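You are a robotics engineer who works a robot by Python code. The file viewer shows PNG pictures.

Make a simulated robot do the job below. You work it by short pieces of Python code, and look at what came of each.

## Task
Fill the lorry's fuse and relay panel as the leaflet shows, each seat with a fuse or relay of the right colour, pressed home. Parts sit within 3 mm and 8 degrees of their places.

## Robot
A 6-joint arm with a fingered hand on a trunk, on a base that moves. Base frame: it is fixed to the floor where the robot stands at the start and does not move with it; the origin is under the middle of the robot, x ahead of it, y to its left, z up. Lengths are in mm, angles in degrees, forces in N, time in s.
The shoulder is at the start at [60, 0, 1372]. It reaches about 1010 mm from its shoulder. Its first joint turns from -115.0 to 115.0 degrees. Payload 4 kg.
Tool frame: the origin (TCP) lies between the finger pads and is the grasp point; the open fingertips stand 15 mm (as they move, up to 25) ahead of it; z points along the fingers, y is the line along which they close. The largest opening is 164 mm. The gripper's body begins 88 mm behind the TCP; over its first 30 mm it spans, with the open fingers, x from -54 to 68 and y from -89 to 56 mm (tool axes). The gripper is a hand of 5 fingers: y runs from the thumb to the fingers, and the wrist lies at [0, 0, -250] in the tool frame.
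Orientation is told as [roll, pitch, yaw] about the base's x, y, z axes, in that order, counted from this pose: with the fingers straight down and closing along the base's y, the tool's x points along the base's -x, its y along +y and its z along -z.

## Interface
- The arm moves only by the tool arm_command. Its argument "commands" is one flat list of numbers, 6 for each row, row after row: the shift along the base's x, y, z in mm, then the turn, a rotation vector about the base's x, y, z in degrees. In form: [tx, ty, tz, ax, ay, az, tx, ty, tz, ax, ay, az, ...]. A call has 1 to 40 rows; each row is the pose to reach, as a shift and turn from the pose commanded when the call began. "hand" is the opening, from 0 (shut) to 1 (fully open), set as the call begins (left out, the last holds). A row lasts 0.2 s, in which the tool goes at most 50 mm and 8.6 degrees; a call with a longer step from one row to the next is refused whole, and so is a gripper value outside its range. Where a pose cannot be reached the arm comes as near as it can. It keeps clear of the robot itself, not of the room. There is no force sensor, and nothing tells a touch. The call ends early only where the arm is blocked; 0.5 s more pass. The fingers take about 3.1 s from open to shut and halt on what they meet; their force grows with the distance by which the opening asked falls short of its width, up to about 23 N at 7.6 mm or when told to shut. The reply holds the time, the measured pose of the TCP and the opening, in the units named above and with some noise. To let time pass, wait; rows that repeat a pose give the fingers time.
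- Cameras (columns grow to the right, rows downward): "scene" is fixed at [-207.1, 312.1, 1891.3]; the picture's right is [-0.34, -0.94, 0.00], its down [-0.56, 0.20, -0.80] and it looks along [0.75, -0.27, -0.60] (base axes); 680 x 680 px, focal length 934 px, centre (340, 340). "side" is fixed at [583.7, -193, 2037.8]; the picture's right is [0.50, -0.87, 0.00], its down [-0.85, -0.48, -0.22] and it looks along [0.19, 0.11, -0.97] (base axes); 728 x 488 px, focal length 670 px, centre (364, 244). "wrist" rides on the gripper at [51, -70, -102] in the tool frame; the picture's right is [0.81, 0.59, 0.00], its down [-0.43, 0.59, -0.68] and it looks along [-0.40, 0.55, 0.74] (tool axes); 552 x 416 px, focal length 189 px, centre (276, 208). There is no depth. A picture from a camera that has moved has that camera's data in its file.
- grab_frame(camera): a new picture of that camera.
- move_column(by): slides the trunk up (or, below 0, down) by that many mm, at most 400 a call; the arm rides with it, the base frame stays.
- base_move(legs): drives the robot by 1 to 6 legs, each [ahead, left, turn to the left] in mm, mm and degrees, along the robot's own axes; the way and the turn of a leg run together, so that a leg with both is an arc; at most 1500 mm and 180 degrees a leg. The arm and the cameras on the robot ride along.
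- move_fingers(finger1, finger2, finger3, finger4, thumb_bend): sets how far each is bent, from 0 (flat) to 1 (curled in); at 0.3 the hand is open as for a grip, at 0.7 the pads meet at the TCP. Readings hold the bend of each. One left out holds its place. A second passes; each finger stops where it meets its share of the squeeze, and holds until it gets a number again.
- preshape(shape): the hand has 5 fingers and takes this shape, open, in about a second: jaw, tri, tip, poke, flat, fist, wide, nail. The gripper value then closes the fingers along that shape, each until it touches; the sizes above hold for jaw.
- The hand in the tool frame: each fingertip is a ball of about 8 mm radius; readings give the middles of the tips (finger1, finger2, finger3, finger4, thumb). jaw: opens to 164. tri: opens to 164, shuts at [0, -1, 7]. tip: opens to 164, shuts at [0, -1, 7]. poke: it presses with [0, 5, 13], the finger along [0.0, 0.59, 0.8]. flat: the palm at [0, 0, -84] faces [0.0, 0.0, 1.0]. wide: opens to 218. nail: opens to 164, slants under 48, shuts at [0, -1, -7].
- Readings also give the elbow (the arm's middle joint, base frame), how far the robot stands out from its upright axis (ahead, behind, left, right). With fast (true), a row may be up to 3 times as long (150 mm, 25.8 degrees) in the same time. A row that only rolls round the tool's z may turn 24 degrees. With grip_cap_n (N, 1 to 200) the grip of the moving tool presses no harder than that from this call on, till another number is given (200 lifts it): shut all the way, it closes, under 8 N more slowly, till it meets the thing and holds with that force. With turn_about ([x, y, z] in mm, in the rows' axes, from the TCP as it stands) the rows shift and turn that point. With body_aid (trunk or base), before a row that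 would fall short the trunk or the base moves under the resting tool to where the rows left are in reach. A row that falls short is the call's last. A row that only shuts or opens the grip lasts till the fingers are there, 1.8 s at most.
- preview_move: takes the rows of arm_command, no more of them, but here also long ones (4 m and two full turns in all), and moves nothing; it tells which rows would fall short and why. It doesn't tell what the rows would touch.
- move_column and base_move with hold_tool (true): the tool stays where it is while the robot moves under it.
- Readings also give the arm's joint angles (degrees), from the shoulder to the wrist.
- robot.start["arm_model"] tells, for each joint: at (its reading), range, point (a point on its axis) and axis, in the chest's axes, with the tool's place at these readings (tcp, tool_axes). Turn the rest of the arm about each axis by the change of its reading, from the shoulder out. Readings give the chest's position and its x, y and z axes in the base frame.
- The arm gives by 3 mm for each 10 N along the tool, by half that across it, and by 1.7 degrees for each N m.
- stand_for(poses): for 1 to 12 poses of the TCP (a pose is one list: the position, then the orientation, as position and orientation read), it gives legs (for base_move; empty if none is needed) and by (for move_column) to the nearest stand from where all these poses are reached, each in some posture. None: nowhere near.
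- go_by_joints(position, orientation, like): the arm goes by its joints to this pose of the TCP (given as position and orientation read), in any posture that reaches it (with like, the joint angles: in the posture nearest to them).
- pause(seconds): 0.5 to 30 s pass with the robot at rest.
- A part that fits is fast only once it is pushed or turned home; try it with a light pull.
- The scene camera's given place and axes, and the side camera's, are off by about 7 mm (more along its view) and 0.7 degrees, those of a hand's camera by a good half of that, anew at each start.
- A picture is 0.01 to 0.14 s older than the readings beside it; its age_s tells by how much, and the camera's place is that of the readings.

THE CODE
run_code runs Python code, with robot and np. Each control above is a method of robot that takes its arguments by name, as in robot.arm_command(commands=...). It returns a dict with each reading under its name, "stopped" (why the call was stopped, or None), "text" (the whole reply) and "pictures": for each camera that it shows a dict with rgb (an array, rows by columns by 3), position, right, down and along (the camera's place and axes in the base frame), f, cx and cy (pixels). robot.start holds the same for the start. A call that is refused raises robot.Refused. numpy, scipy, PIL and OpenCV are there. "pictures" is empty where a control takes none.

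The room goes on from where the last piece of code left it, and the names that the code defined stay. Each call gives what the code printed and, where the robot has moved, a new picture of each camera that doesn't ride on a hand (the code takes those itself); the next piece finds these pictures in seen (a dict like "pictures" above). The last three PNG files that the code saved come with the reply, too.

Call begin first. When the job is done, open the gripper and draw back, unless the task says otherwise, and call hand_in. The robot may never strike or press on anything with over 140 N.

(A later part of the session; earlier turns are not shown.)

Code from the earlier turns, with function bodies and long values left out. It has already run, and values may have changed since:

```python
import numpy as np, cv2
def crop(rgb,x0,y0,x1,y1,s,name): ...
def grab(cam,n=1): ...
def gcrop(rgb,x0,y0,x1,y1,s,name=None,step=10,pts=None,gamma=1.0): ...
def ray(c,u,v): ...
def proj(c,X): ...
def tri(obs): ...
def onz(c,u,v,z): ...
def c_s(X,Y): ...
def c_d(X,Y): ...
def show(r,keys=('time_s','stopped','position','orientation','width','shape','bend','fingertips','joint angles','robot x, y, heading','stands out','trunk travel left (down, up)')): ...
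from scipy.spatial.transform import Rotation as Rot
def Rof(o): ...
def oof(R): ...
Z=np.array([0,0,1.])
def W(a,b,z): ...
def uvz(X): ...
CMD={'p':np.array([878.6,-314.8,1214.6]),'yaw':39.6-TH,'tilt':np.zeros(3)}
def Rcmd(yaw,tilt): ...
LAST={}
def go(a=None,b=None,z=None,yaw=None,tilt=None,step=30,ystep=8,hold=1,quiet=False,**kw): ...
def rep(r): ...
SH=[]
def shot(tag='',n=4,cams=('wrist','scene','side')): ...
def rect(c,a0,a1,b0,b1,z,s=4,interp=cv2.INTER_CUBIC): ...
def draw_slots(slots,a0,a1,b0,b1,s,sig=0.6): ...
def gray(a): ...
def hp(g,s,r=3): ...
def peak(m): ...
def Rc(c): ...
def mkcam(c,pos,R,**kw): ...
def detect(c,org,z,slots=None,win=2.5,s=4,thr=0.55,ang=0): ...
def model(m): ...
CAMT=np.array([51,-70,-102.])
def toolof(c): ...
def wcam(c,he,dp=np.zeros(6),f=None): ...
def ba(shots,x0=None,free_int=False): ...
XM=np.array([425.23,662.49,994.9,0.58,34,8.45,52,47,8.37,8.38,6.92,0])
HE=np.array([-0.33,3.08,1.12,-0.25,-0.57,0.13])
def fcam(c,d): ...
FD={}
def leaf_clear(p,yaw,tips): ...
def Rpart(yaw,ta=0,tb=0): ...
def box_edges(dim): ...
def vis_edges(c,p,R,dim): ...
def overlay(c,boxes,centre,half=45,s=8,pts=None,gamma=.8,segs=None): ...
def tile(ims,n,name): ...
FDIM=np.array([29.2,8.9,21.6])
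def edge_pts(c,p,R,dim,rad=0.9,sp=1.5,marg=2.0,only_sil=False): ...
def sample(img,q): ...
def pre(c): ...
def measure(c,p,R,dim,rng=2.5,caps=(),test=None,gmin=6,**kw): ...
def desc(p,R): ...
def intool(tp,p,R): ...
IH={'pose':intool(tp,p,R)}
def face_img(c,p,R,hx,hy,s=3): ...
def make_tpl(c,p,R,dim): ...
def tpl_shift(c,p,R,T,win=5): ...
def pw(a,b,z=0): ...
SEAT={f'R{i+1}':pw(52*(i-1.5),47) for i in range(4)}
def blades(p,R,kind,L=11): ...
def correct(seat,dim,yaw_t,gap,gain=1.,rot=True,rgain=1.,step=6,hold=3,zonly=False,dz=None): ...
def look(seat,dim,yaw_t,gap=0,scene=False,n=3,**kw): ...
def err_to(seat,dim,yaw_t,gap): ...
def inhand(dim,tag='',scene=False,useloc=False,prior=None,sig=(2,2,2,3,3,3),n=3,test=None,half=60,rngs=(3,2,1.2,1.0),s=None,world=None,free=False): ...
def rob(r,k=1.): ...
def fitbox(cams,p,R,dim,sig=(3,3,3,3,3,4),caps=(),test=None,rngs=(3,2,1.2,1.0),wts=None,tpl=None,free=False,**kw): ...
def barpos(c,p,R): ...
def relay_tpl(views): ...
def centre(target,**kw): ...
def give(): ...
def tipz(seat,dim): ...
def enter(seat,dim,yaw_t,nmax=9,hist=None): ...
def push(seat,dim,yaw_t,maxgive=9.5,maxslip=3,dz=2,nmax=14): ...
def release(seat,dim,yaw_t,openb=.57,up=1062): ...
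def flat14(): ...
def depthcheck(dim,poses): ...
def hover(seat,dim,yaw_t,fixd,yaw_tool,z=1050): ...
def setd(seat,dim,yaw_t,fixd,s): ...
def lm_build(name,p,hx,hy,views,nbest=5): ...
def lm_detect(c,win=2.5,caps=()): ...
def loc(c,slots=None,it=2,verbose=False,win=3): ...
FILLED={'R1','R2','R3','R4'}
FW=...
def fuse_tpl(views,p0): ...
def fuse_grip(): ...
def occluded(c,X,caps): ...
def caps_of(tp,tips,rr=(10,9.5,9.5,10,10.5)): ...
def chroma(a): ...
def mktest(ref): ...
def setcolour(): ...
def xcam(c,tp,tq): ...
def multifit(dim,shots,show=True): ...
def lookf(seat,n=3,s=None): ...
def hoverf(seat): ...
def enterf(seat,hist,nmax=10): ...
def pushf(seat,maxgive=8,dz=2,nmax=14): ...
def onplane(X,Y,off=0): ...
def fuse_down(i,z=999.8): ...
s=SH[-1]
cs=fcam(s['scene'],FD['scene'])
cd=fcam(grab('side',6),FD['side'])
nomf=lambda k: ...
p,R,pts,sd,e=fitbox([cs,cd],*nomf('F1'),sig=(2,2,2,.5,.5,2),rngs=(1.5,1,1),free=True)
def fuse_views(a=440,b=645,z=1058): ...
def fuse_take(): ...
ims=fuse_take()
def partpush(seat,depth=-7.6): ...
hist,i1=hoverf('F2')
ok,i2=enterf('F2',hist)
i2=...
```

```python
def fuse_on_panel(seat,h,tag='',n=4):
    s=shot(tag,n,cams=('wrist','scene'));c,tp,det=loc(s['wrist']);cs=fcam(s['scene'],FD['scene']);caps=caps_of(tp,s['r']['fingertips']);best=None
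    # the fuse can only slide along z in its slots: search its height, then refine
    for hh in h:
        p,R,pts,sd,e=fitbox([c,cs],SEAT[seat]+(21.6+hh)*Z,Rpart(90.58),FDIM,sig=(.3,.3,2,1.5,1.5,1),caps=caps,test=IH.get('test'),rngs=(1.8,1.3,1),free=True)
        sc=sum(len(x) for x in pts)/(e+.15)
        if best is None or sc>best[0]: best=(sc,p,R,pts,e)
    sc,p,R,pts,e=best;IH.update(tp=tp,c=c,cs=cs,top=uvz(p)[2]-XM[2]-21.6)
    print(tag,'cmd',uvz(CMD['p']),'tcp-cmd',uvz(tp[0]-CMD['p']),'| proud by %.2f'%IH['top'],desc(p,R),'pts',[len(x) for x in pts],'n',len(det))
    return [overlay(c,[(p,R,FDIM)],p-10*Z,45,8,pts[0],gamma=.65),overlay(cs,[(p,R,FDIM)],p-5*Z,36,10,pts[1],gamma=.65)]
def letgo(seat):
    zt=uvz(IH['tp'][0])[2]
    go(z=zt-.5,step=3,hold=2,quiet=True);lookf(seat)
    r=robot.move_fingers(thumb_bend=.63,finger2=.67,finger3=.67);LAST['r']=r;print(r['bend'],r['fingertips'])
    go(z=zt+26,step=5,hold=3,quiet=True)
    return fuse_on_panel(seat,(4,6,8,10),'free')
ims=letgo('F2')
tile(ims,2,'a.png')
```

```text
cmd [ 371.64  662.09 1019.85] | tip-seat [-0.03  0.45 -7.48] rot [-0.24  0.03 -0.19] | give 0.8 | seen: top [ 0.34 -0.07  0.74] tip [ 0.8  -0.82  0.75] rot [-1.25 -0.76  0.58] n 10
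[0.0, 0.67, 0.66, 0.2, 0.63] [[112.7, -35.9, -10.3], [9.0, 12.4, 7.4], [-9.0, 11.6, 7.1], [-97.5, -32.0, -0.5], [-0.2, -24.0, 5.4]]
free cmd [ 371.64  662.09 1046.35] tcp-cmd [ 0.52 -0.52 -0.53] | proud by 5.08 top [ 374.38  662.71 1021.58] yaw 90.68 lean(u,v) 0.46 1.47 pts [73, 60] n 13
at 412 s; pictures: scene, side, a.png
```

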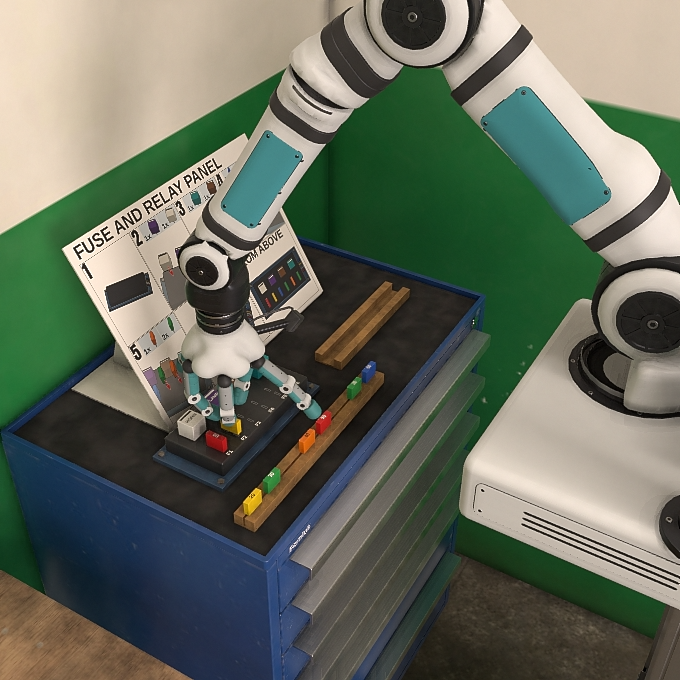

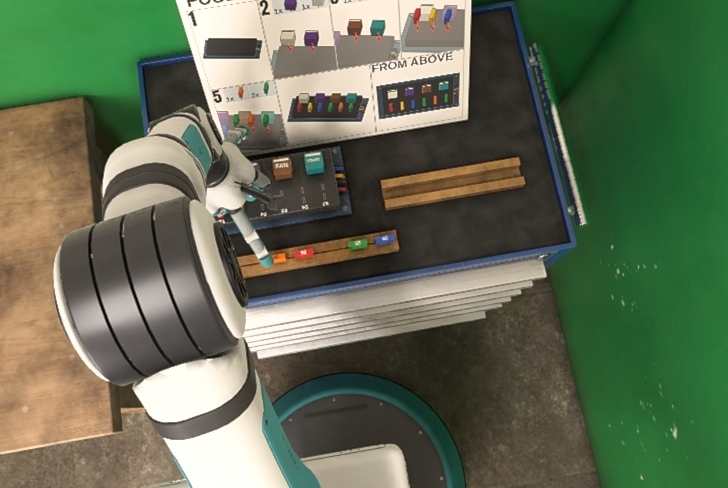

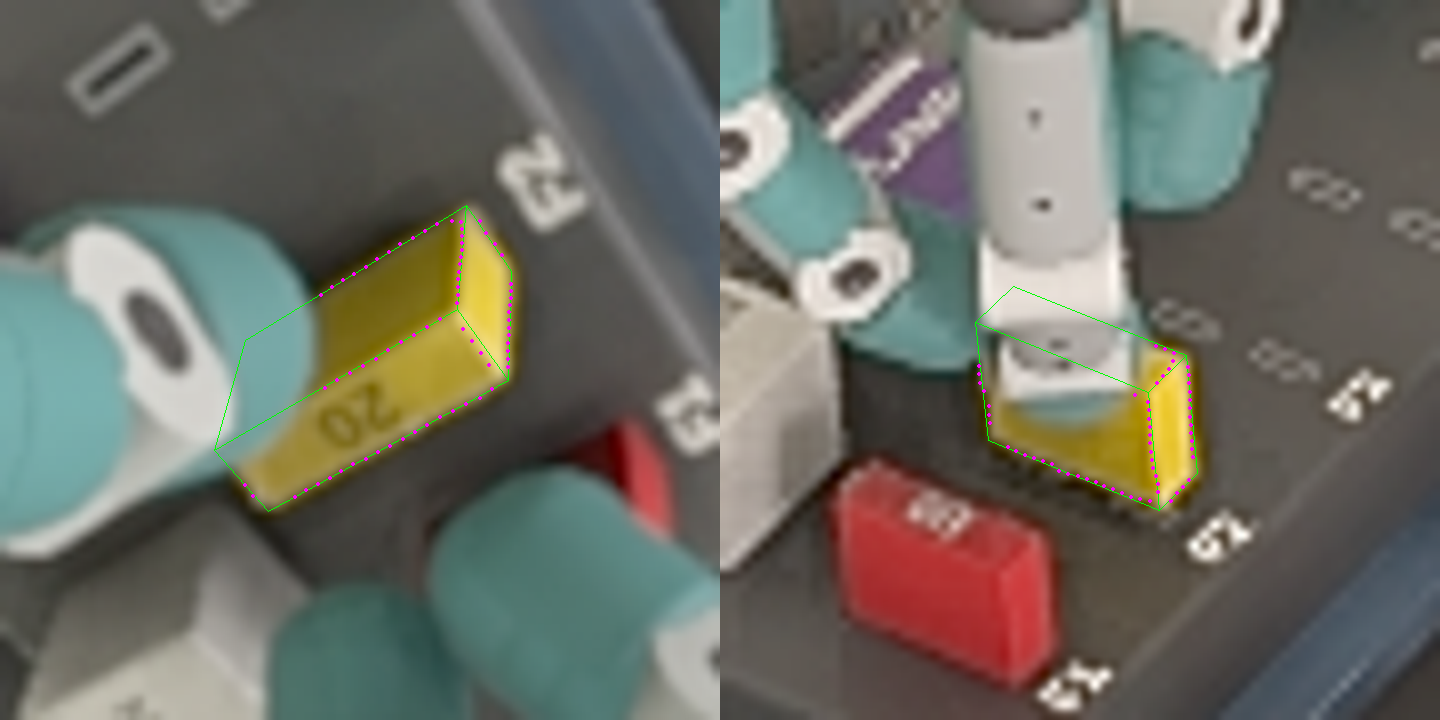

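```python
def press(seat,proud,maxgive=7.5,verbose=True):
    r=robot.move_fingers(thumb_bend=.675,finger2=.69,finger3=.69);r=robot.pause(seconds=.5);LAST['r']=r;print(r['bend'],r['fingertips'])
    tp_=np.array(r['fingertips']);mid=(tp_[1]+tp_[2])/2;mid[0]=0
    Rt=Rcmd(.58,np.zeros(3));q=uvz(SEAT[seat]-Rt@np.r_[mid[:2],0]);zc=XM[2]+21.6+mid[2]+8
    go(q[0],q[1],max(uvz(CMD['p'])[2],zc+proud+6),.58,tilt=[0,0,0],hold=1,quiet=True)
    go(z=zc+proud+3,step=4,hold=3,quiet=True)
    def state():
        s=shot('press',2,cams=('wrist','scene'));c,tp,det=loc(s['wrist']);IH['tp']=tp;t=np.array(s['r']['fingertips']);m=(t[1]+t[2])/2
        e=uvz(tp[0]+tp[1]@m-SEAT[seat]);e[2]-=21.6+8
        if verbose: print('cmd',uvz(CMD['p']),'pads over seated top',e,'give %.1f'%give(),'n',len(det))
        return e
    e=state();qq=uvz(CMD['p'])
    if np.linalg.norm(e[:2])>.9: go(qq[0]-.7*e[0],qq[1]-.7*e[1],hold=2,quiet=True);e=state()
    for k in range(14):
        go(z=uvz(CMD['p'])[2]-2,hold=2,quiet=True);e=state()
        if give()>maxgive or abs(e[0])>3: break
    im=overlay(wcam(SH[-1]['wrist'],HE),[],IH['tp'][0]-15*Z,45,8,gamma=.65),overlay(fcam(SH[-1]['scene'],FD['scene']),[nomf(seat)],SEAT[seat]+20*Z,36,10,gamma=.65)
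    go(z=zc+16,step=5,hold=3,quiet=True)
    return list(im)+fuse_on_panel(seat,(0,2,4),'pressed')
ims=press('F2',5.1)
tile(ims,2,'a.png')
```

```text
[0.0, 0.68, 0.68, 0.2, 0.67] [[112.7, -35.9, -10.3], [6.9, 8.2, 7.3], [-6.8, 8.0, 7.0], [-97.5, -32.0, -0.5], [0.1, -14.2, 7.7]]
cmd [ 382.33  662.06 1039.75] pads over seated top [ 0.64 -0.93  8.68] give 0.6 n 13
cmd [ 381.89  662.71 1039.75] pads over seated top [0.31 0.22 8.86] give 0.8 n 13
cmd [ 381.89  662.71 1037.75] pads over seated top [-0.16  0.47  6.84] give 0.7 n 13
cmd [ 381.89  662.71 1035.75] pads over seated top [1.11 1.46 5.33] give 0.6 n 13
cmd [ 381.89  662.71 1033.75] pads over seated top [0.27 1.81 5.03] give 2.3 n 13
cmd [ 381.89  662.71 1031.75] pads over seated top [-0.6   1.61  4.34] give 4.3 n 13
cmd [ 381.89  662.71 1029.75] pads over seated top [0.29 2.64 3.85] give 5.4 n 12
cmd [ 381.89  662.71 1027.75] pads over seated top [-0.29  1.55 -0.04] give 4.0 n 13
cmd [ 381.89  662.71 1025.75] pads over seated top [ 0.66  1.24 -0.43] give 5.5 n 13
cmd [ 381.89  662.71 1023.75] pads over seated top [-0.52  1.79  0.01] give 5.8 n 13
cmd [ 381.89  662.71 1021.75] pads over seated top [-0.69  2.04  0.  ] give 7.8 n 13
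pressed cmd [ 381.89  662.71 1047.65] tcp-cmd [1.37 0.8  0.56] | proud by -0.10 top [ 374.05  661.87 1016.4 ] yaw 90.48 lean(u,v) 0.23 0.48 pts [73, 97] n 13
at 427 s; pictures: scene, side, a.png
```

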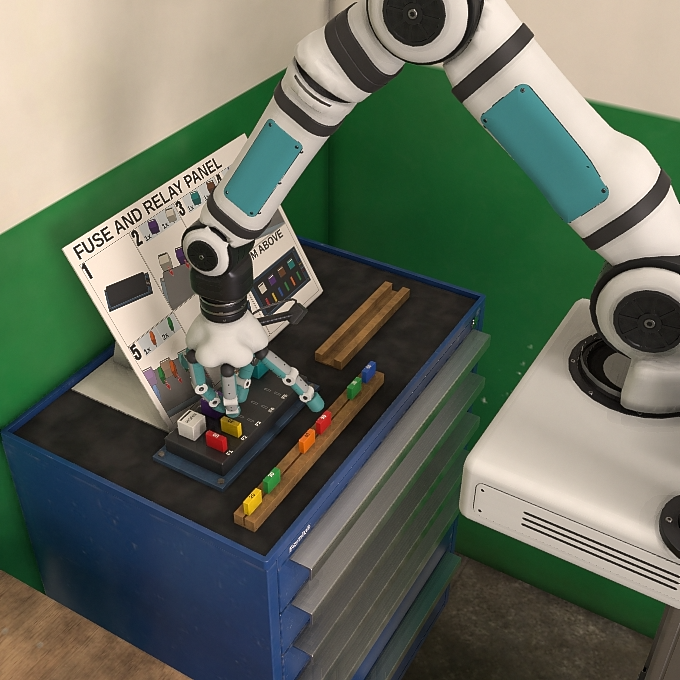

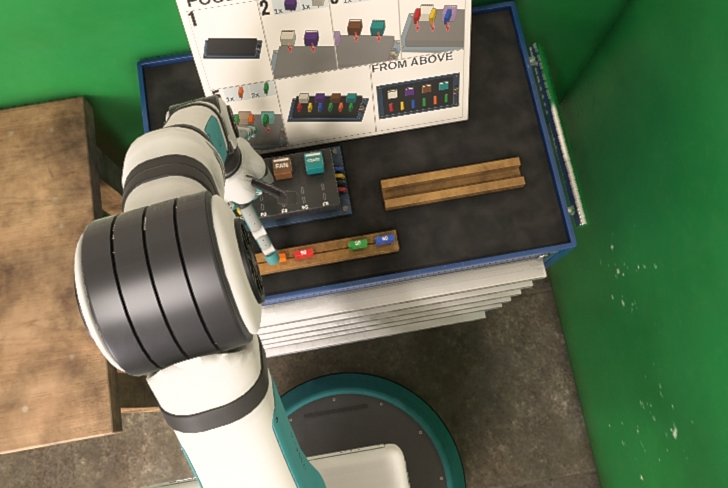

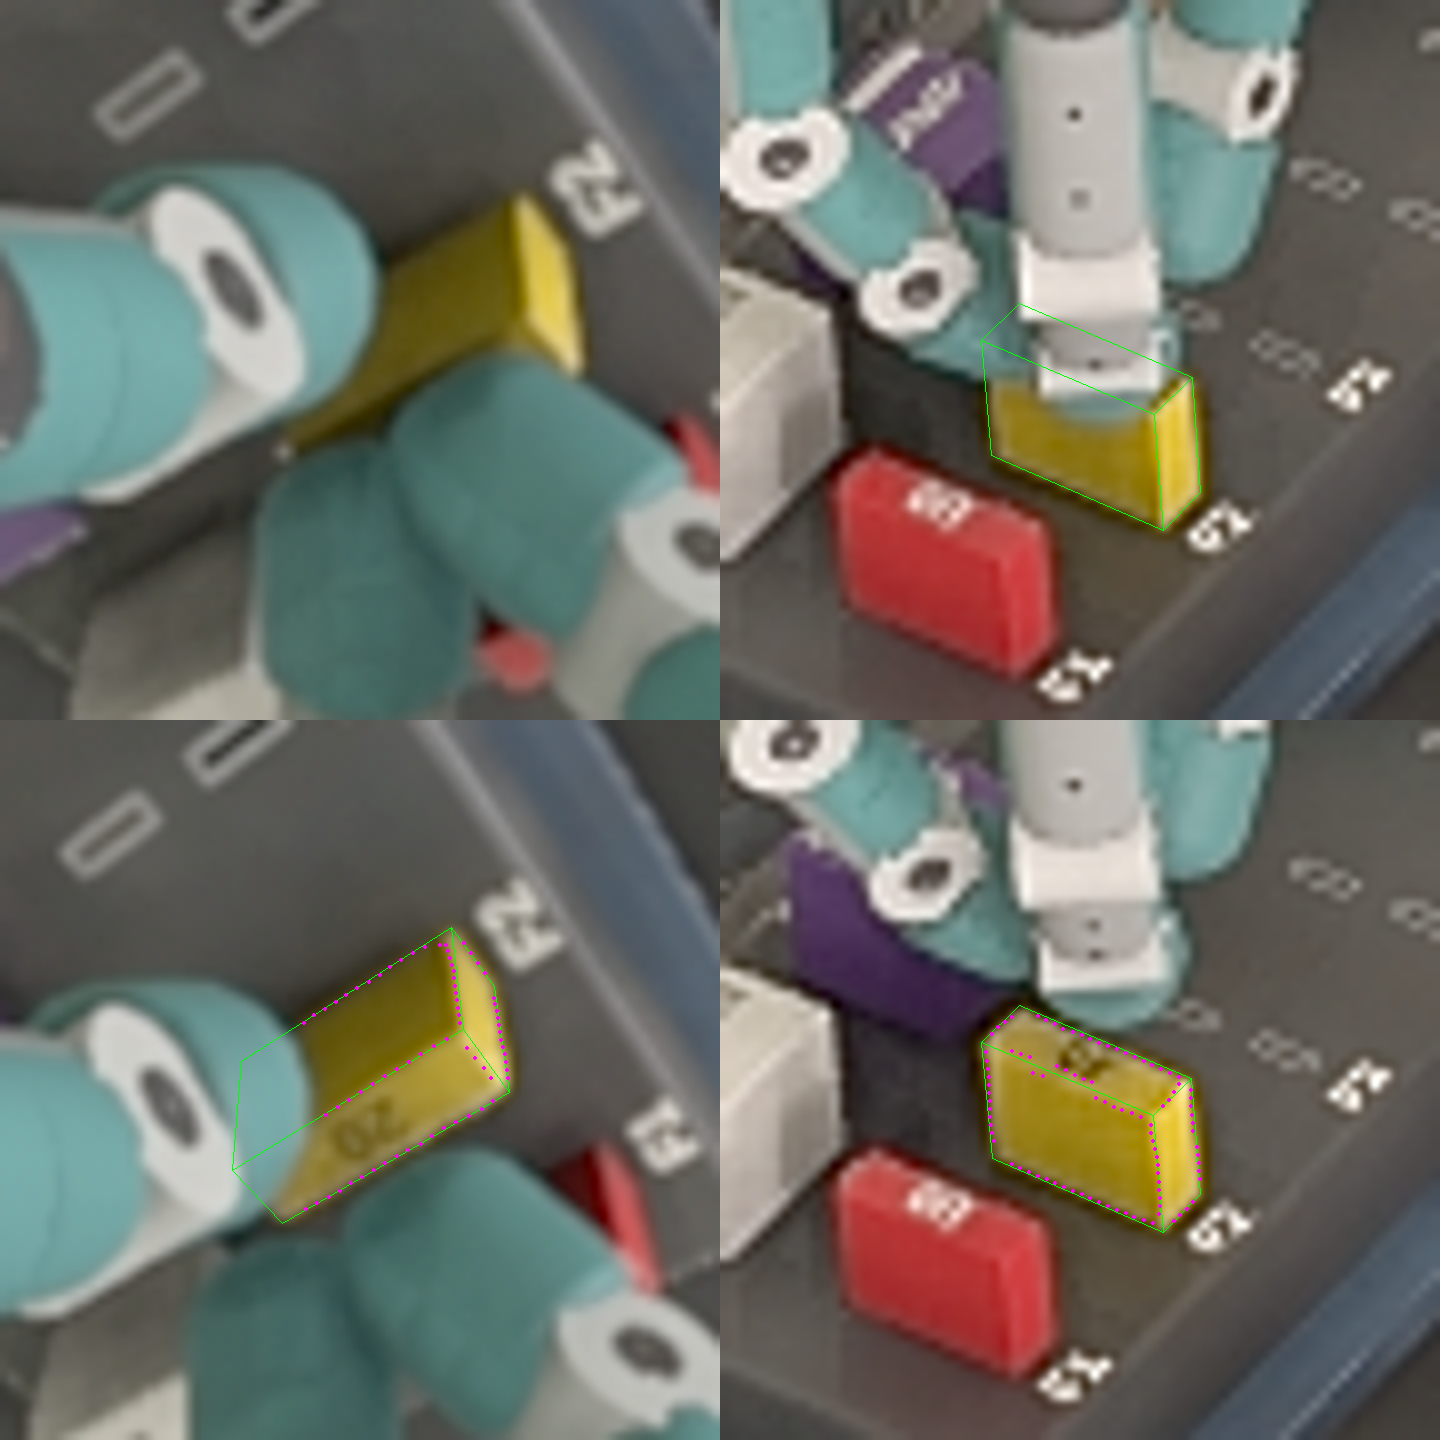

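```python
def next_fuse(done,i):
    FILLED.add(done)
    go(z=1064,step=15,hold=0,quiet=True)
    go((uvz(CMD['p'])[0]+uvz(FW[i])[0])/2,600,1065,-50,tilt=[0,0,0],hold=0,quiet=True)
    robot.preshape(shape='tri')
    i1=fuse_down(i,999.3)
    d=np.linalg.norm(IH['pose'][0][:2]);print('off centre',d)
    if d>2: return i1
    return fuse_take()
ims=next_fuse('F2',7)
tile(ims,3,'a.png')
```

```text
hover top [ 594.7   568.51 1000.9 ] yaw 0.12 lean(u,v) -0.02 0.01 | tool [-0.56  0.68 29.62] up [0.   0.34] | sd [0.1  0.08 0.1 ] e 0.10 slots 1 dist 155.64 [0.19 0.  ]
down top [ 595.39  567.75 1000.91] yaw 0.33 lean(u,v) -0.01 -0.00 | tool [-0.52  1.02  0.88] up [0.07 0.36] | sd [0.08 0.08 0.1 ] e 0.12 slots 1 dist 132.63 [0.33 0.  ]
centred top [ 595.45  567.42 1000.91] yaw 0.46 lean(u,v) -0.02 0.00 | tool [-0.28 -0.48 -0.96] up [-0.06  0.31] | sd [0.08 0.08 0.1 ] e 0.14 slots 0 dist 130.37 [0.27 0.  ]
[[113.1, -36.4, -11.1], [12.0, 17.1, 6.9], [-12.4, 15.3, 6.3], [-113.2, -36.0, -10.9], [0.2, -20.4, 7.2]]
colour [ 44.  65. 110.]
off centre 0.5568912054203417
t440 cmd [595.51 568.97 999.3 ] yaw -89.4 err [-1.7   0.17  0.6 ] [0.3 0.1 0.2] w 6.2 chest z 1371.0
[0.27, 0.69, 0.69, 0.25, 0.68] [[89.2, -29.6, 5.1], [5.3, 8.1, 6.9], [-5.6, 9.7, 5.9], [-92.0, -30.0, 3.2], [0.2, -9.8, 6.1]]
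shut top [ 595.76  567.37 1002.04] yaw 3.98 lean(u,v) -0.97 -0.13 | tool [-0.61 -0.74 -2.12] up [0.9 0.2] | sd [0.24 0.34 0.48] e 0.20 slots 3 dist 129.47 []
t442 cmd [ 595.51  568.97 1045.  ] yaw -89.4 err [ 1.3  -0.75  0.  ] [0.3 0.1 0.2] w 6.1 chest z 1371.0
[0.27, 0.69, 0.69, 0.27, 0.68] [[89.2, -29.6, 5.1], [5.3, 8.1, 6.9], [-5.6, 9.7, 5.9], [-89.5, -29.8, 4.6], [0.2, -9.8, 6.1]]
lifted top [ 596.16  567.34 1045.54] yaw 4.87 lean(u,v) -0.28 -0.23 | tool [-0.99 -0.2  -1.2 ] up [0.24 0.14] | sd [0.23 0.33 0.46] e 0.12 slots 4 dist 130.60 []
[0.0, 0.69, 0.69, 0.2, 0.68] [[111.8, -36.3, -10.4], [5.3, 8.1, 6.9], [-5.6, 9.7, 5.9], [-98.4, -31.9, -0.4], [0.2, -9.8, 6.1]]
multi: tool [-0.62 -0.5  -1.79] up [0.58 0.65] yaw -3.14 sd [0.06 0.09 0.1  0.34 0.34 0.37] e 0.1 slots [7, 10, 11, 12] [-0.01 -0.09 -0.06 -0.06 -0.2  -0.21 -0.07 -0.01  0.08]
at 453 s; pictures: scene, side, a.png
```

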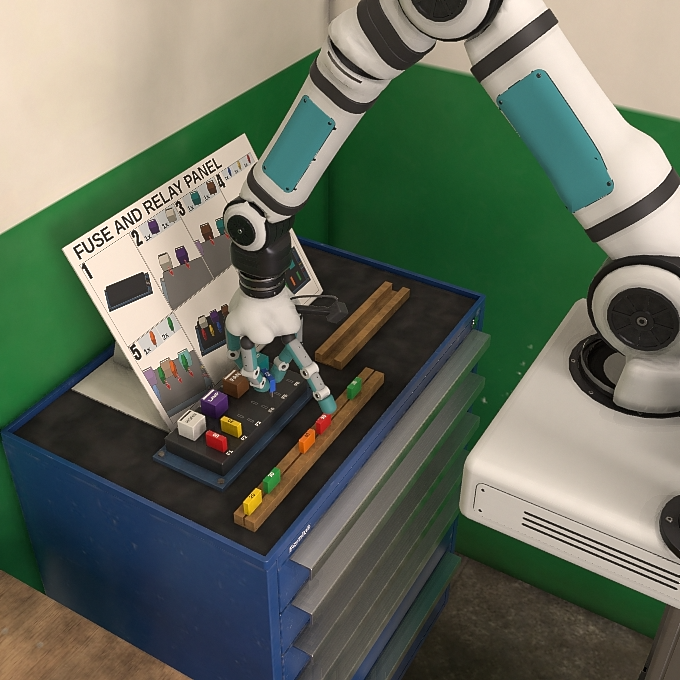

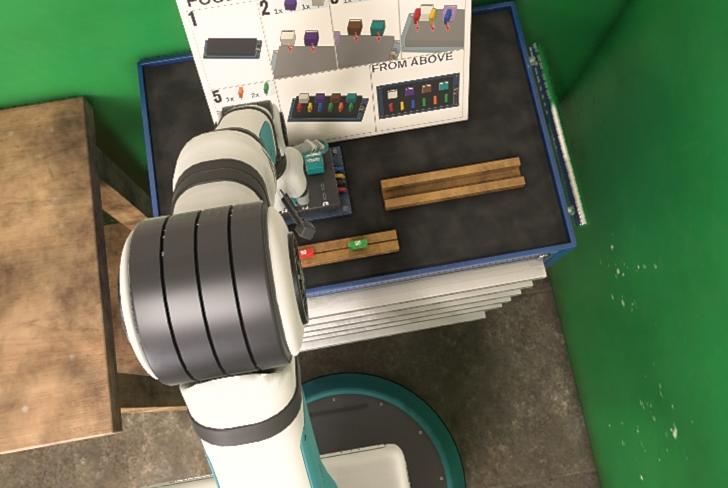

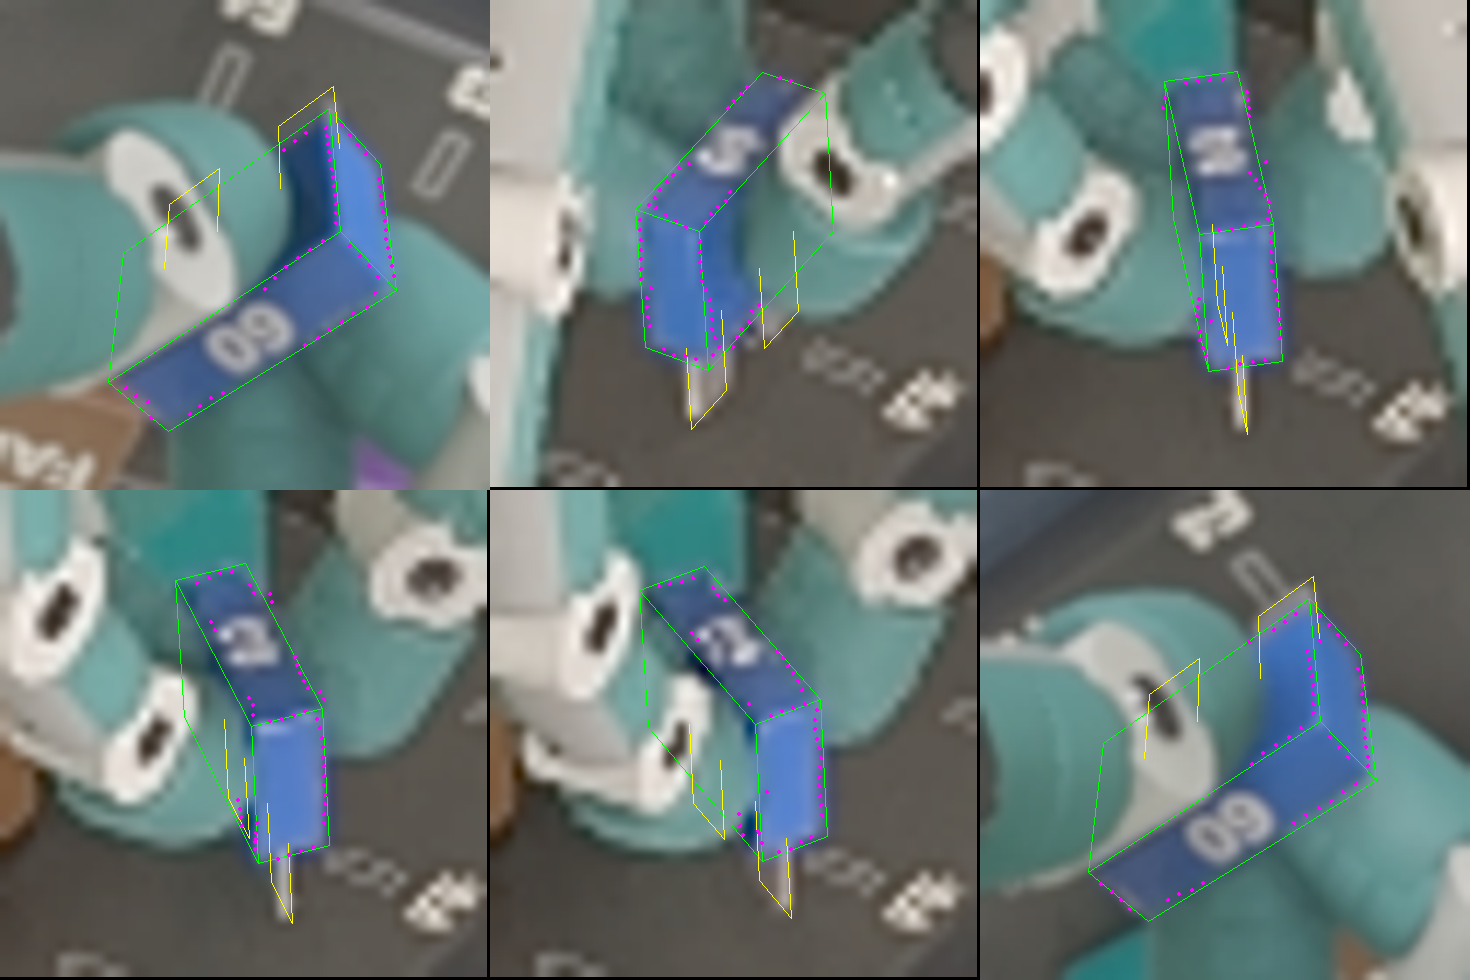

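```python
def set_fuse(seat):
    hist,i1=hoverf(seat)
    ok,i2=enterf(seat,hist)
    if not ok: return i1+i2
    i2=partpush(seat)
    if tipz(seat,FDIM)>-6: return i1+i2
    i3=letgo(seat)
    if not 2<IH['top']<8: return i2+i3
    return i2+press(seat,IH['top'])[2:]
ims=set_fuse('F3')
tile(ims,2,'a.png')
```

```text
cmd [ 407.68  661.72 1041.22] | tip-seat [ 0.97  0.35 14.27] rot [-0.13 -0.13 -0.37] | give 0.3 | seen: top [-0.05  0.06 -0.11] tip [-0.87  0.44 -0.1 ] rot [ 0.64  1.37 -0.28] n 14
cmd [ 406.97  661.38 1035.  ] | tip-seat [-0.27 -0.82  7.6 ] rot [-0.12 -0.19  0.12] | give -0.2 | seen: top [ 0.05 -0.02  0.03] tip [-0.73  0.51  0.04] rot [ 0.88  1.33 -0.45] n 14
cmd [ 407.13  661.86 1031.41] | tip-seat [ 0.1  -0.06  4.66] rot [-0.07 -0.16  0.12] | give 0.5 | seen: top [ 0.05 -0.01  0.02] tip [-0.74  0.49  0.03] rot [ 0.84  1.34 -0.4 ] n 14
[0.06 0.06 0.07] {'F3b': [-0.1, 0.04], 'F4a': [0.07, -0.03], 'F4b': [0.05, -0.05], 'F5a': [0.02, -0.03], 'F5b': [-0.01, -0.02], 'F6a': [-0.02, 0.06], 'F6b': [-0.05, -0.0], 'L1': [0.03, 0.0], 'L2': [0.0, 0.02], 'L3': [-0.01, 0.04], 'L4': [0.02, 0.02], 'L5': [0.02, 0.01], 'T2': [-0.1, -0.12], 'T4': [0.01, -0.03]}
cmd [ 407.14  662.06 1030.11] | tip-seat [-0.47  0.26  2.68] rot [-0.07 -0.14  0.13] | give -0.2 | seen: top [ 0.06 -0.02  0.03] tip [-0.69  0.51  0.04] rot [ 0.88  1.26 -0.43] n 14
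cmd [ 407.29  661.97 1028.81] | tip-seat [-0.48 -0.41  1.77] rot [-0.12 -0.15  0.14] | give 0.2 | seen: top [ 0.05 -0.01  0.03] tip [-0.64  0.5   0.04] rot [ 0.86  1.17 -0.42] n 13
cmd [ 407.41  662.07 1027.81] | tip-seat [-0.21 -0.26  0.79] rot [-0.12 -0.18  0.13] | give 0.2 | seen: top [ 0.06 -0.02  0.04] tip [-0.75  0.51  0.05] rot [ 0.88  1.37 -0.34] n 13
cmd [ 407.45  662.13 1026.81] | tip-seat [-0.18 -0.28  0.81] rot [-0.13 -0.18  0.12] | give 1.2 | seen: top [ 0.07 -0.02  0.04] tip [-0.7   0.47  0.05] rot [ 0.82  1.3  -0.44] n 13
cmd [ 407.53  662.17 1025.81] | tip-seat [ 0.2   0.46 -0.16] rot [-0.14 -0.17  0.13] | give 1.3 | seen: top [ 0.05 -0.01  0.02] tip [-0.71  0.49  0.03] rot [ 0.83  1.28 -0.46] n 13
cmd [ 407.53  662.17 1024.81] | tip-seat [ 0.48  0.77 -1.69] rot [-0.18 -0.17  0.13] | give 0.7 | seen: top [ 0.19 -0.04  0.25] tip [-0.95 -0.2   0.27] rot [-0.28  1.9   0.04] n 13
cmd [ 407.53  662.17 1023.81] | tip-seat [ 0.68  0.91 -1.89] rot [-0.22 -0.15  0.13] | give 1.5 | seen: top [ 0.13 -0.02  0.17] tip [-1.03 -0.46  0.19] rot [-0.75  1.95 -0.41] n 12
cmd [ 407.53  662.17 1022.81] | tip-seat [ 0.87  1.01 -2.69] rot [0.03 0.06 0.13] | give 1.7 | seen: top [ 0.17 -0.05  0.28] tip [-0.95 -0.83  0.31] rot [-1.32  1.87 -0.55] n 12
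entered
cmd [ 407.53  662.17 1021.21] | tip-seat [ 1.01  1.41 -4.19] rot [0.03 0.11 0.13] | give 1.8 | seen: top [0.3  0.08 0.39] tip [-0.4  -1.43  0.43] rot [-2.54  1.18 -0.13] n 12
cmd [ 407.53  662.17 1019.61] | tip-seat [ 0.67  1.12 -5.98] rot [-0.02  0.04  0.12] | give 1.6 | seen: top [0.17 0.09 0.32] tip [-0.99 -1.    0.35] rot [-1.83  1.96 -0.14] n 12
cmd [ 407.53  662.17 1018.61] | tip-seat [ 0.67  0.54 -6.43] rot [0.04 0.12 0.17] | give 2.2 | seen: top [ 0.27 -0.05  0.42] tip [ 0.44 -0.6   0.42] rot [-0.92 -0.28 -0.55] n 12
cmd [ 407.53  662.17 1017.61] | tip-seat [ 0.86  0.79 -6.65] rot [0.01 0.13 0.15] | give 3.0 | seen: top [ 0.42 -0.14  0.61] tip [ 0.43 -0.78  0.62] rot [-1.07 -0.02 -0.51] n 12
cmd [ 407.53  662.17 1016.61] | tip-seat [ 0.95  1.02 -7.32] rot [-0.02  0.05  0.11] | give 3.3 | seen: top [ 0.22 -0.02  0.54] tip [-0.01 -0.85  0.55] rot [-1.4   0.38 -0.43] n 12
cmd [ 407.53  662.17 1015.61] | tip-seat [ 1.12  0.9  -7.99] rot [0.04 0.1  0.11] | give 3.6 | seen: top [0.16 0.02 0.72] tip [-0.8  -0.95  0.74] rot [-1.62  1.62 -0.05] n 12
cmd [ 407.53  662.17 1018.73] | tip-seat [ 1.22  0.88 -7.68] rot [0.01 0.14 0.12] | give 0.8 | seen: top [0.36 0.01 0.58] tip [-0.08 -1.03  0.6 ] rot [-1.76  0.74 -0.38] n 12
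[0.0, 0.67, 0.67, 0.2, 0.64] [[111.8, -36.3, -10.4], [7.4, 10.8, 6.9], [-7.7, 12.2, 5.0], [-98.4, -31.9, -0.4], [0.0, -20.9, 5.9]]
free cmd [ 407.53  662.17 1045.23] tcp-cmd [ 1.33  0.02 -0.13] | proud by 5.44 top [ 408.74  663.1  1021.94] yaw 90.37 lean(u,v) 0.91 0.85 pts [63, 60] n 13
[0.0, 0.68, 0.68, 0.2, 0.67] [[111.8, -36.3, -10.4], [6.3, 8.7, 6.5], [-7.3, 9.0, 7.5], [-98.4, -31.9, -0.4], [-0.3, -14.7, 6.2]]
cmd [ 417.08  662.41 1039.94] pads over seated top [ 1.58 -0.13  8.7 ] give 0.3 n 14
cmd [ 415.97  662.5  1039.94] pads over seated top [1.04 0.2  8.77] give 0.4 n 14
cmd [ 415.97  662.5  1037.94] pads over seated top [0.58 0.44 6.82] give 0.4 n 14
cmd [ 415.97  662.5  1035.94] pads over seated top [0.61 0.33 5.5 ] give 1.3 n 14
cmd [ 415.97  662.5  1033.94] pads over seated top [ 0.47 -0.27  4.61] give 2.4 n 14
cmd [ 415.97  662.5  1031.94] pads over seated top [1.44 1.84 5.  ] give 4.5 n 14
cmd [ 415.97  662.5  1029.94] pads over seated top [2.22 1.39 3.95] give 4.7 n 14
cmd [ 415.97  662.5  1027.94] pads over seated top [0.94 1.8  0.45] give 3.5 n 13
cmd [ 415.97  662.5  1025.94] pads over seated top [0.77 1.52 0.17] give 5.0 n 13
cmd [ 415.97  662.5  1023.94] pads over seated top [ 1.07  1.42 -0.86] give 7.0 n 14
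cmd [ 415.97  662.5  1021.94] pads over seated top [0.89 1.46 0.02] give 8.3 n 14
pressed cmd [ 415.97  662.5  1047.5 ] tcp-cmd [1.96 0.52 0.7 ] | proud by -0.01 top [ 408.18  662.3  1016.49] yaw 90.50 lean(u,v) -0.21 0.86 pts [64, 87] n 14
at 486 s; pictures: scene, side, a.png
```

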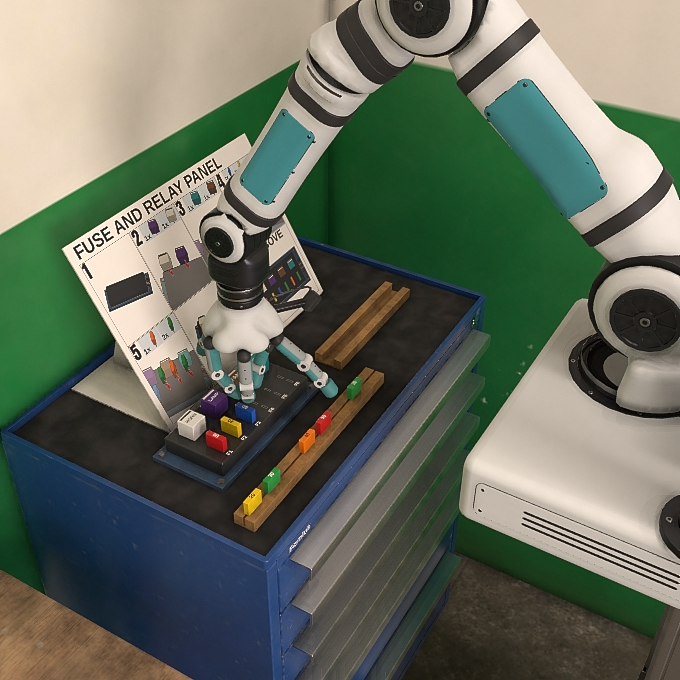

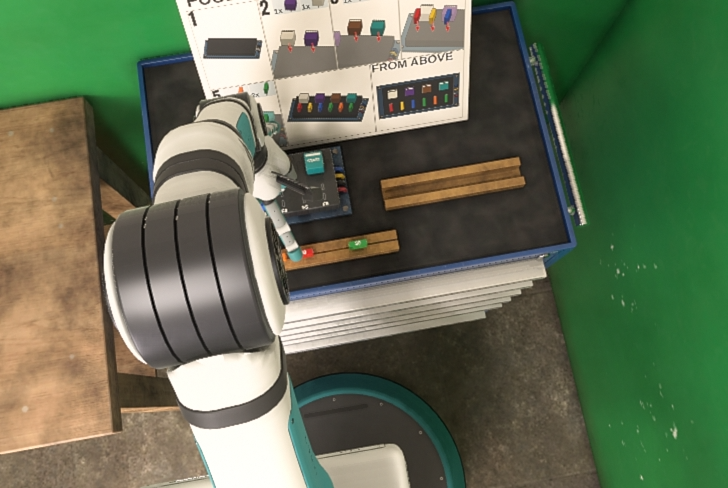

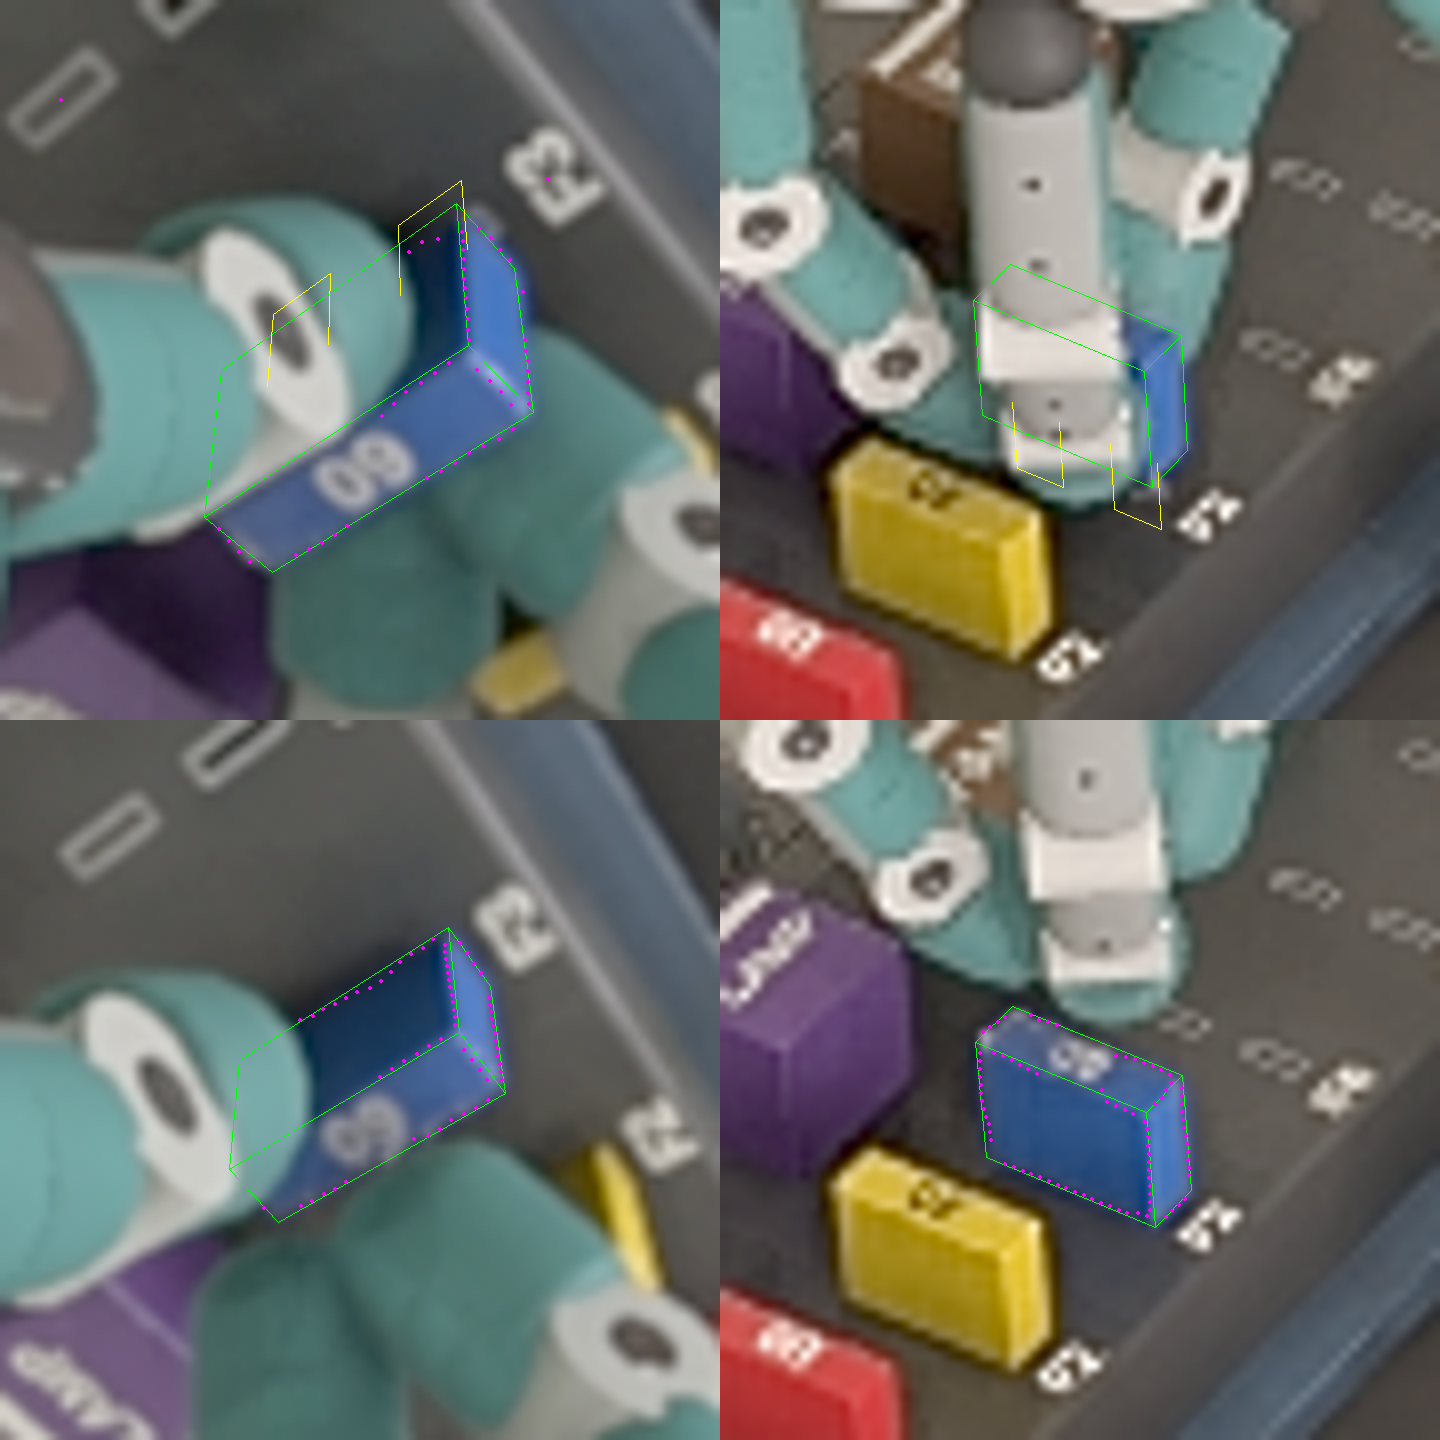

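```python
def fuse_views(a=455,b=640,z=1061):
    out=[]
    for yw in (-90,-50,-40,-30):
        go(a,b,z,yw,step=20,hold=4,quiet=True);out.append(shot('fv',6,cams=('wrist','scene')))
    return out
ims=next_fuse('F3',1)
tile(ims,3,'a.png')
```

```text
hover top [ 330.84  564.43 1000.9 ] yaw 0.21 lean(u,v) -0.00 0.02 | tool [-0.16 -0.56 28.95] up [ 0.08 -0.22] | sd [0.1  0.08 0.1 ] e 0.09 slots 1 dist 154.41 [0.24 0.  ]
down top [ 331.08  565.51 1000.9 ] yaw 1.01 lean(u,v) -0.01 0.00 | tool [ 1.24 -0.64 -1.22] up [ 0.   -0.27] | sd [0.08 0.08 0.1 ] e 0.13 slots 1 dist 129.49 [0.15 0.  ]
centred top [ 330.99  565.26 1000.9 ] yaw 0.26 lean(u,v) -0.02 0.01 | tool [ 0.25 -0.95 -2.01] up [ 0.07 -0.22] | sd [0.08 0.08 0.1 ] e 0.16 slots 2 dist 129.11 [0.06 0.  ]
centred top [ 330.93  564.99 1000.9 ] yaw 0.20 lean(u,v) 0.01 0.00 | tool [-0.27  0.52 -2.94] up [ 0.07 -0.15] | sd [0.08 0.08 0.1 ] e 0.15 slots 2 dist 129.36 [0.07 0.  ]
[[112.0, -36.0, -9.8], [13.3, 16.8, 6.9], [-13.9, 16.8, 6.7], [-111.3, -36.6, -9.4], [0.0, -21.1, 6.9]]
colour [ 48. 116.  56.]
off centre 0.5806267098772462
t499 cmd [329.64 563.69 999.3 ] yaw -89.4 err [ 0.12 -0.11 -1.2 ] [-0.2 -0.1  0.1] w 7.1 chest z 1372.3
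[0.2, 0.69, 0.69, 0.17, 0.68] [[96.3, -31.3, 3.5], [6.4, 9.2, 6.2], [-6.1, 8.4, 6.0], [-99.8, -32.4, 0.2], [-0.8, -10.5, 7.1]]
shut top [ 333.63  563.91 1001.19] yaw 2.42 lean(u,v) 0.52 -1.60 | tool [-1.81  0.31 -2.44] up [-0.5  -1.81] | sd [0.23 0.34 0.47] e 0.13 slots 1 dist 130.24 []
t502 cmd [ 329.64  563.69 1045.  ] yaw -89.4 err [ 0.56 -1.64  0.7 ] [-0.2 -0.1  0.1] w 6.9 chest z 1372.3
[0.2, 0.69, 0.69, 0.17, 0.68] [[94.0, -30.7, 2.5], [6.4, 9.2, 6.2], [-6.1, 8.4, 6.0], [-99.8, -32.4, 0.2], [-0.8, -10.5, 7.1]]
lifted top [ 330.96  563.45 1049.36] yaw 3.35 lean(u,v) 0.68 -3.35 | tool [-1.89  0.37 -2.45] up [-0.55 -3.48] | sd [0.23 0.32 0.47] e 0.12 slots 3 dist 130.30 []
[0.2, 0.69, 0.69, 0.19, 0.68] [[94.0, -30.7, 2.5], [5.8, 8.4, 6.6], [-6.1, 8.4, 6.0], [-98.0, -31.4, -0.2], [-0.8, -10.5, 7.1]]
multi: tool [-0.94 -0.96 -4.1 ] up [ 0.45 -2.54] yaw 0.34 sd [0.05 0.09 0.09 0.35 0.31 0.3 ] e 0.11 slots [5, 5, 6, 10] [-0.01  0.11  0.05 -0.05  0.11 -0.19 -0.02  0.01 -0.01]
at 512 s; pictures: scene, side, a.png
```

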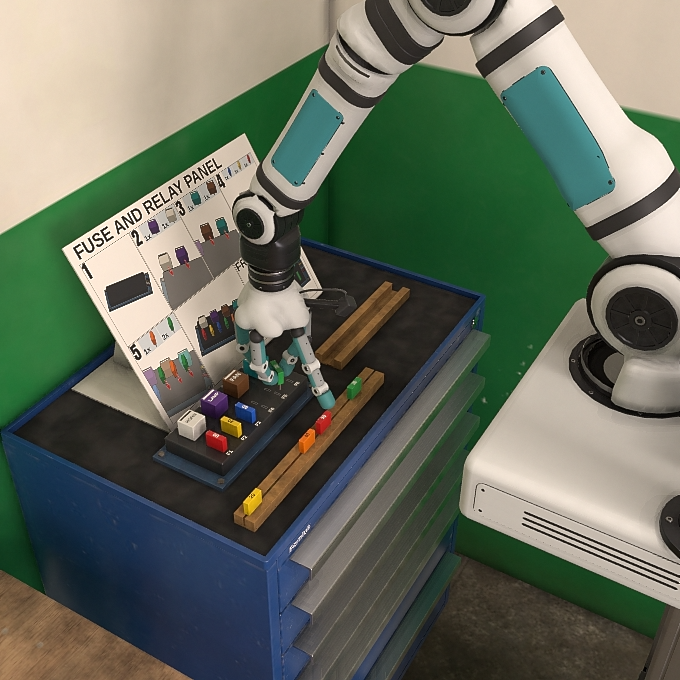

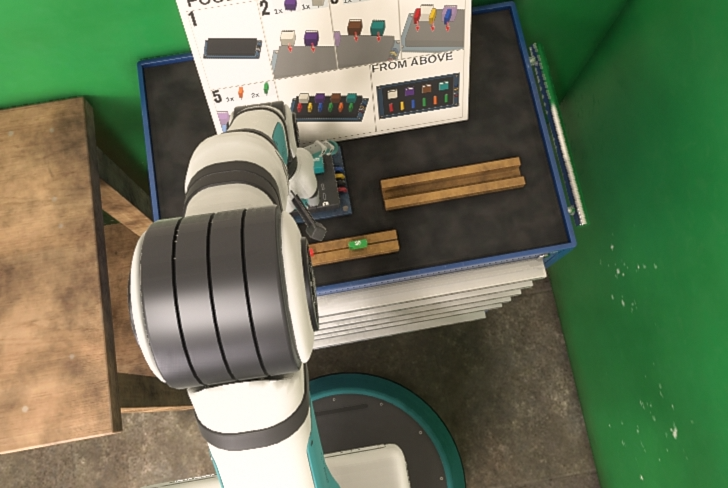

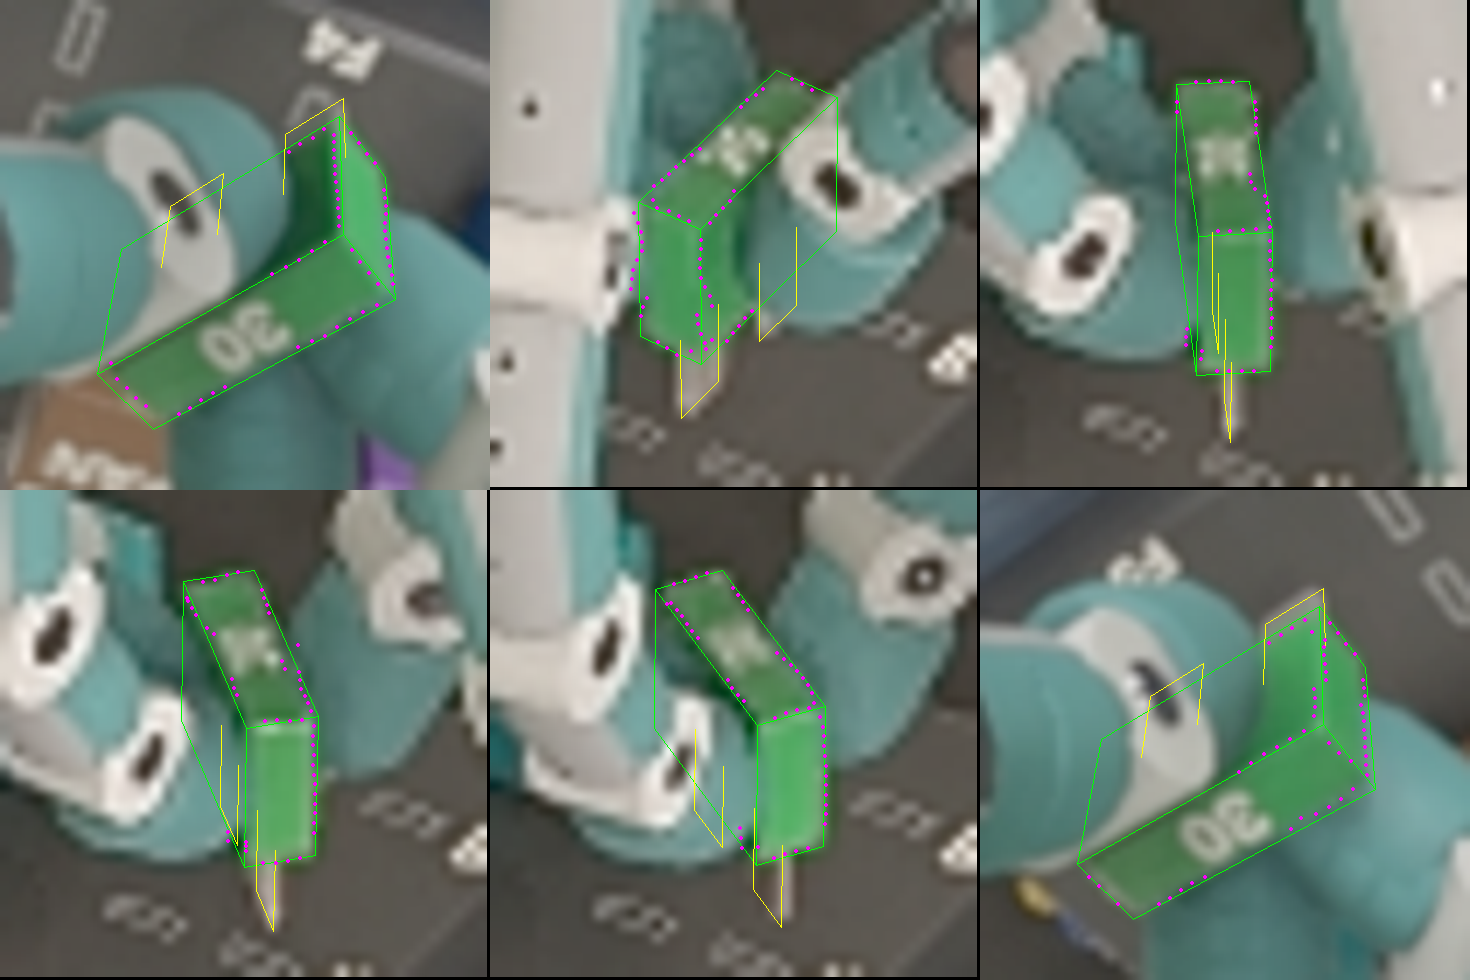

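```python
for i in range(3):
    r=robot.move_fingers(finger1=0);print(r['bend'],r['fingertips'][0])
    if r['bend'][0]<.04: break
r=robot.pause(seconds=.5);LAST['r']=r;print(r['bend'],r['fingertips'])
old=IH['ref'];FV=fuse_views();ims=multifit(FDIM,FV);print(old[0],IH['ref'][0])
tile(ims,3,'a.png')
```

```text
[0.2, 0.69, 0.69, 0.19, 0.68] [94.0, -30.7, 2.5]
[0.2, 0.69, 0.69, 0.19, 0.68] [94.0, -30.7, 2.5]
[0.2, 0.69, 0.69, 0.19, 0.68] [94.0, -30.7, 2.5]
[0.2, 0.69, 0.69, 0.19, 0.68] [[94.0, -30.7, 2.5], [5.8, 8.4, 6.6], [-6.1, 8.4, 6.0], [-98.0, -31.4, -0.2], [-0.8, -10.5, 7.1]]
multi: tool [-0.94 -0.92 -4.08] up [ 0.54 -2.48] yaw -0.23 sd [0.05 0.09 0.1  0.35 0.32 0.31] e 0.11 slots [5, 5, 6, 10] [ 0.01  0.08  0.04 -0.06  0.16 -0.2  -0.01 -0.02  0.01]
[-0.94 -0.96 -4.1 ] [-0.94 -0.92 -4.08]
at 523 s; pictures: scene, side, a.png
```

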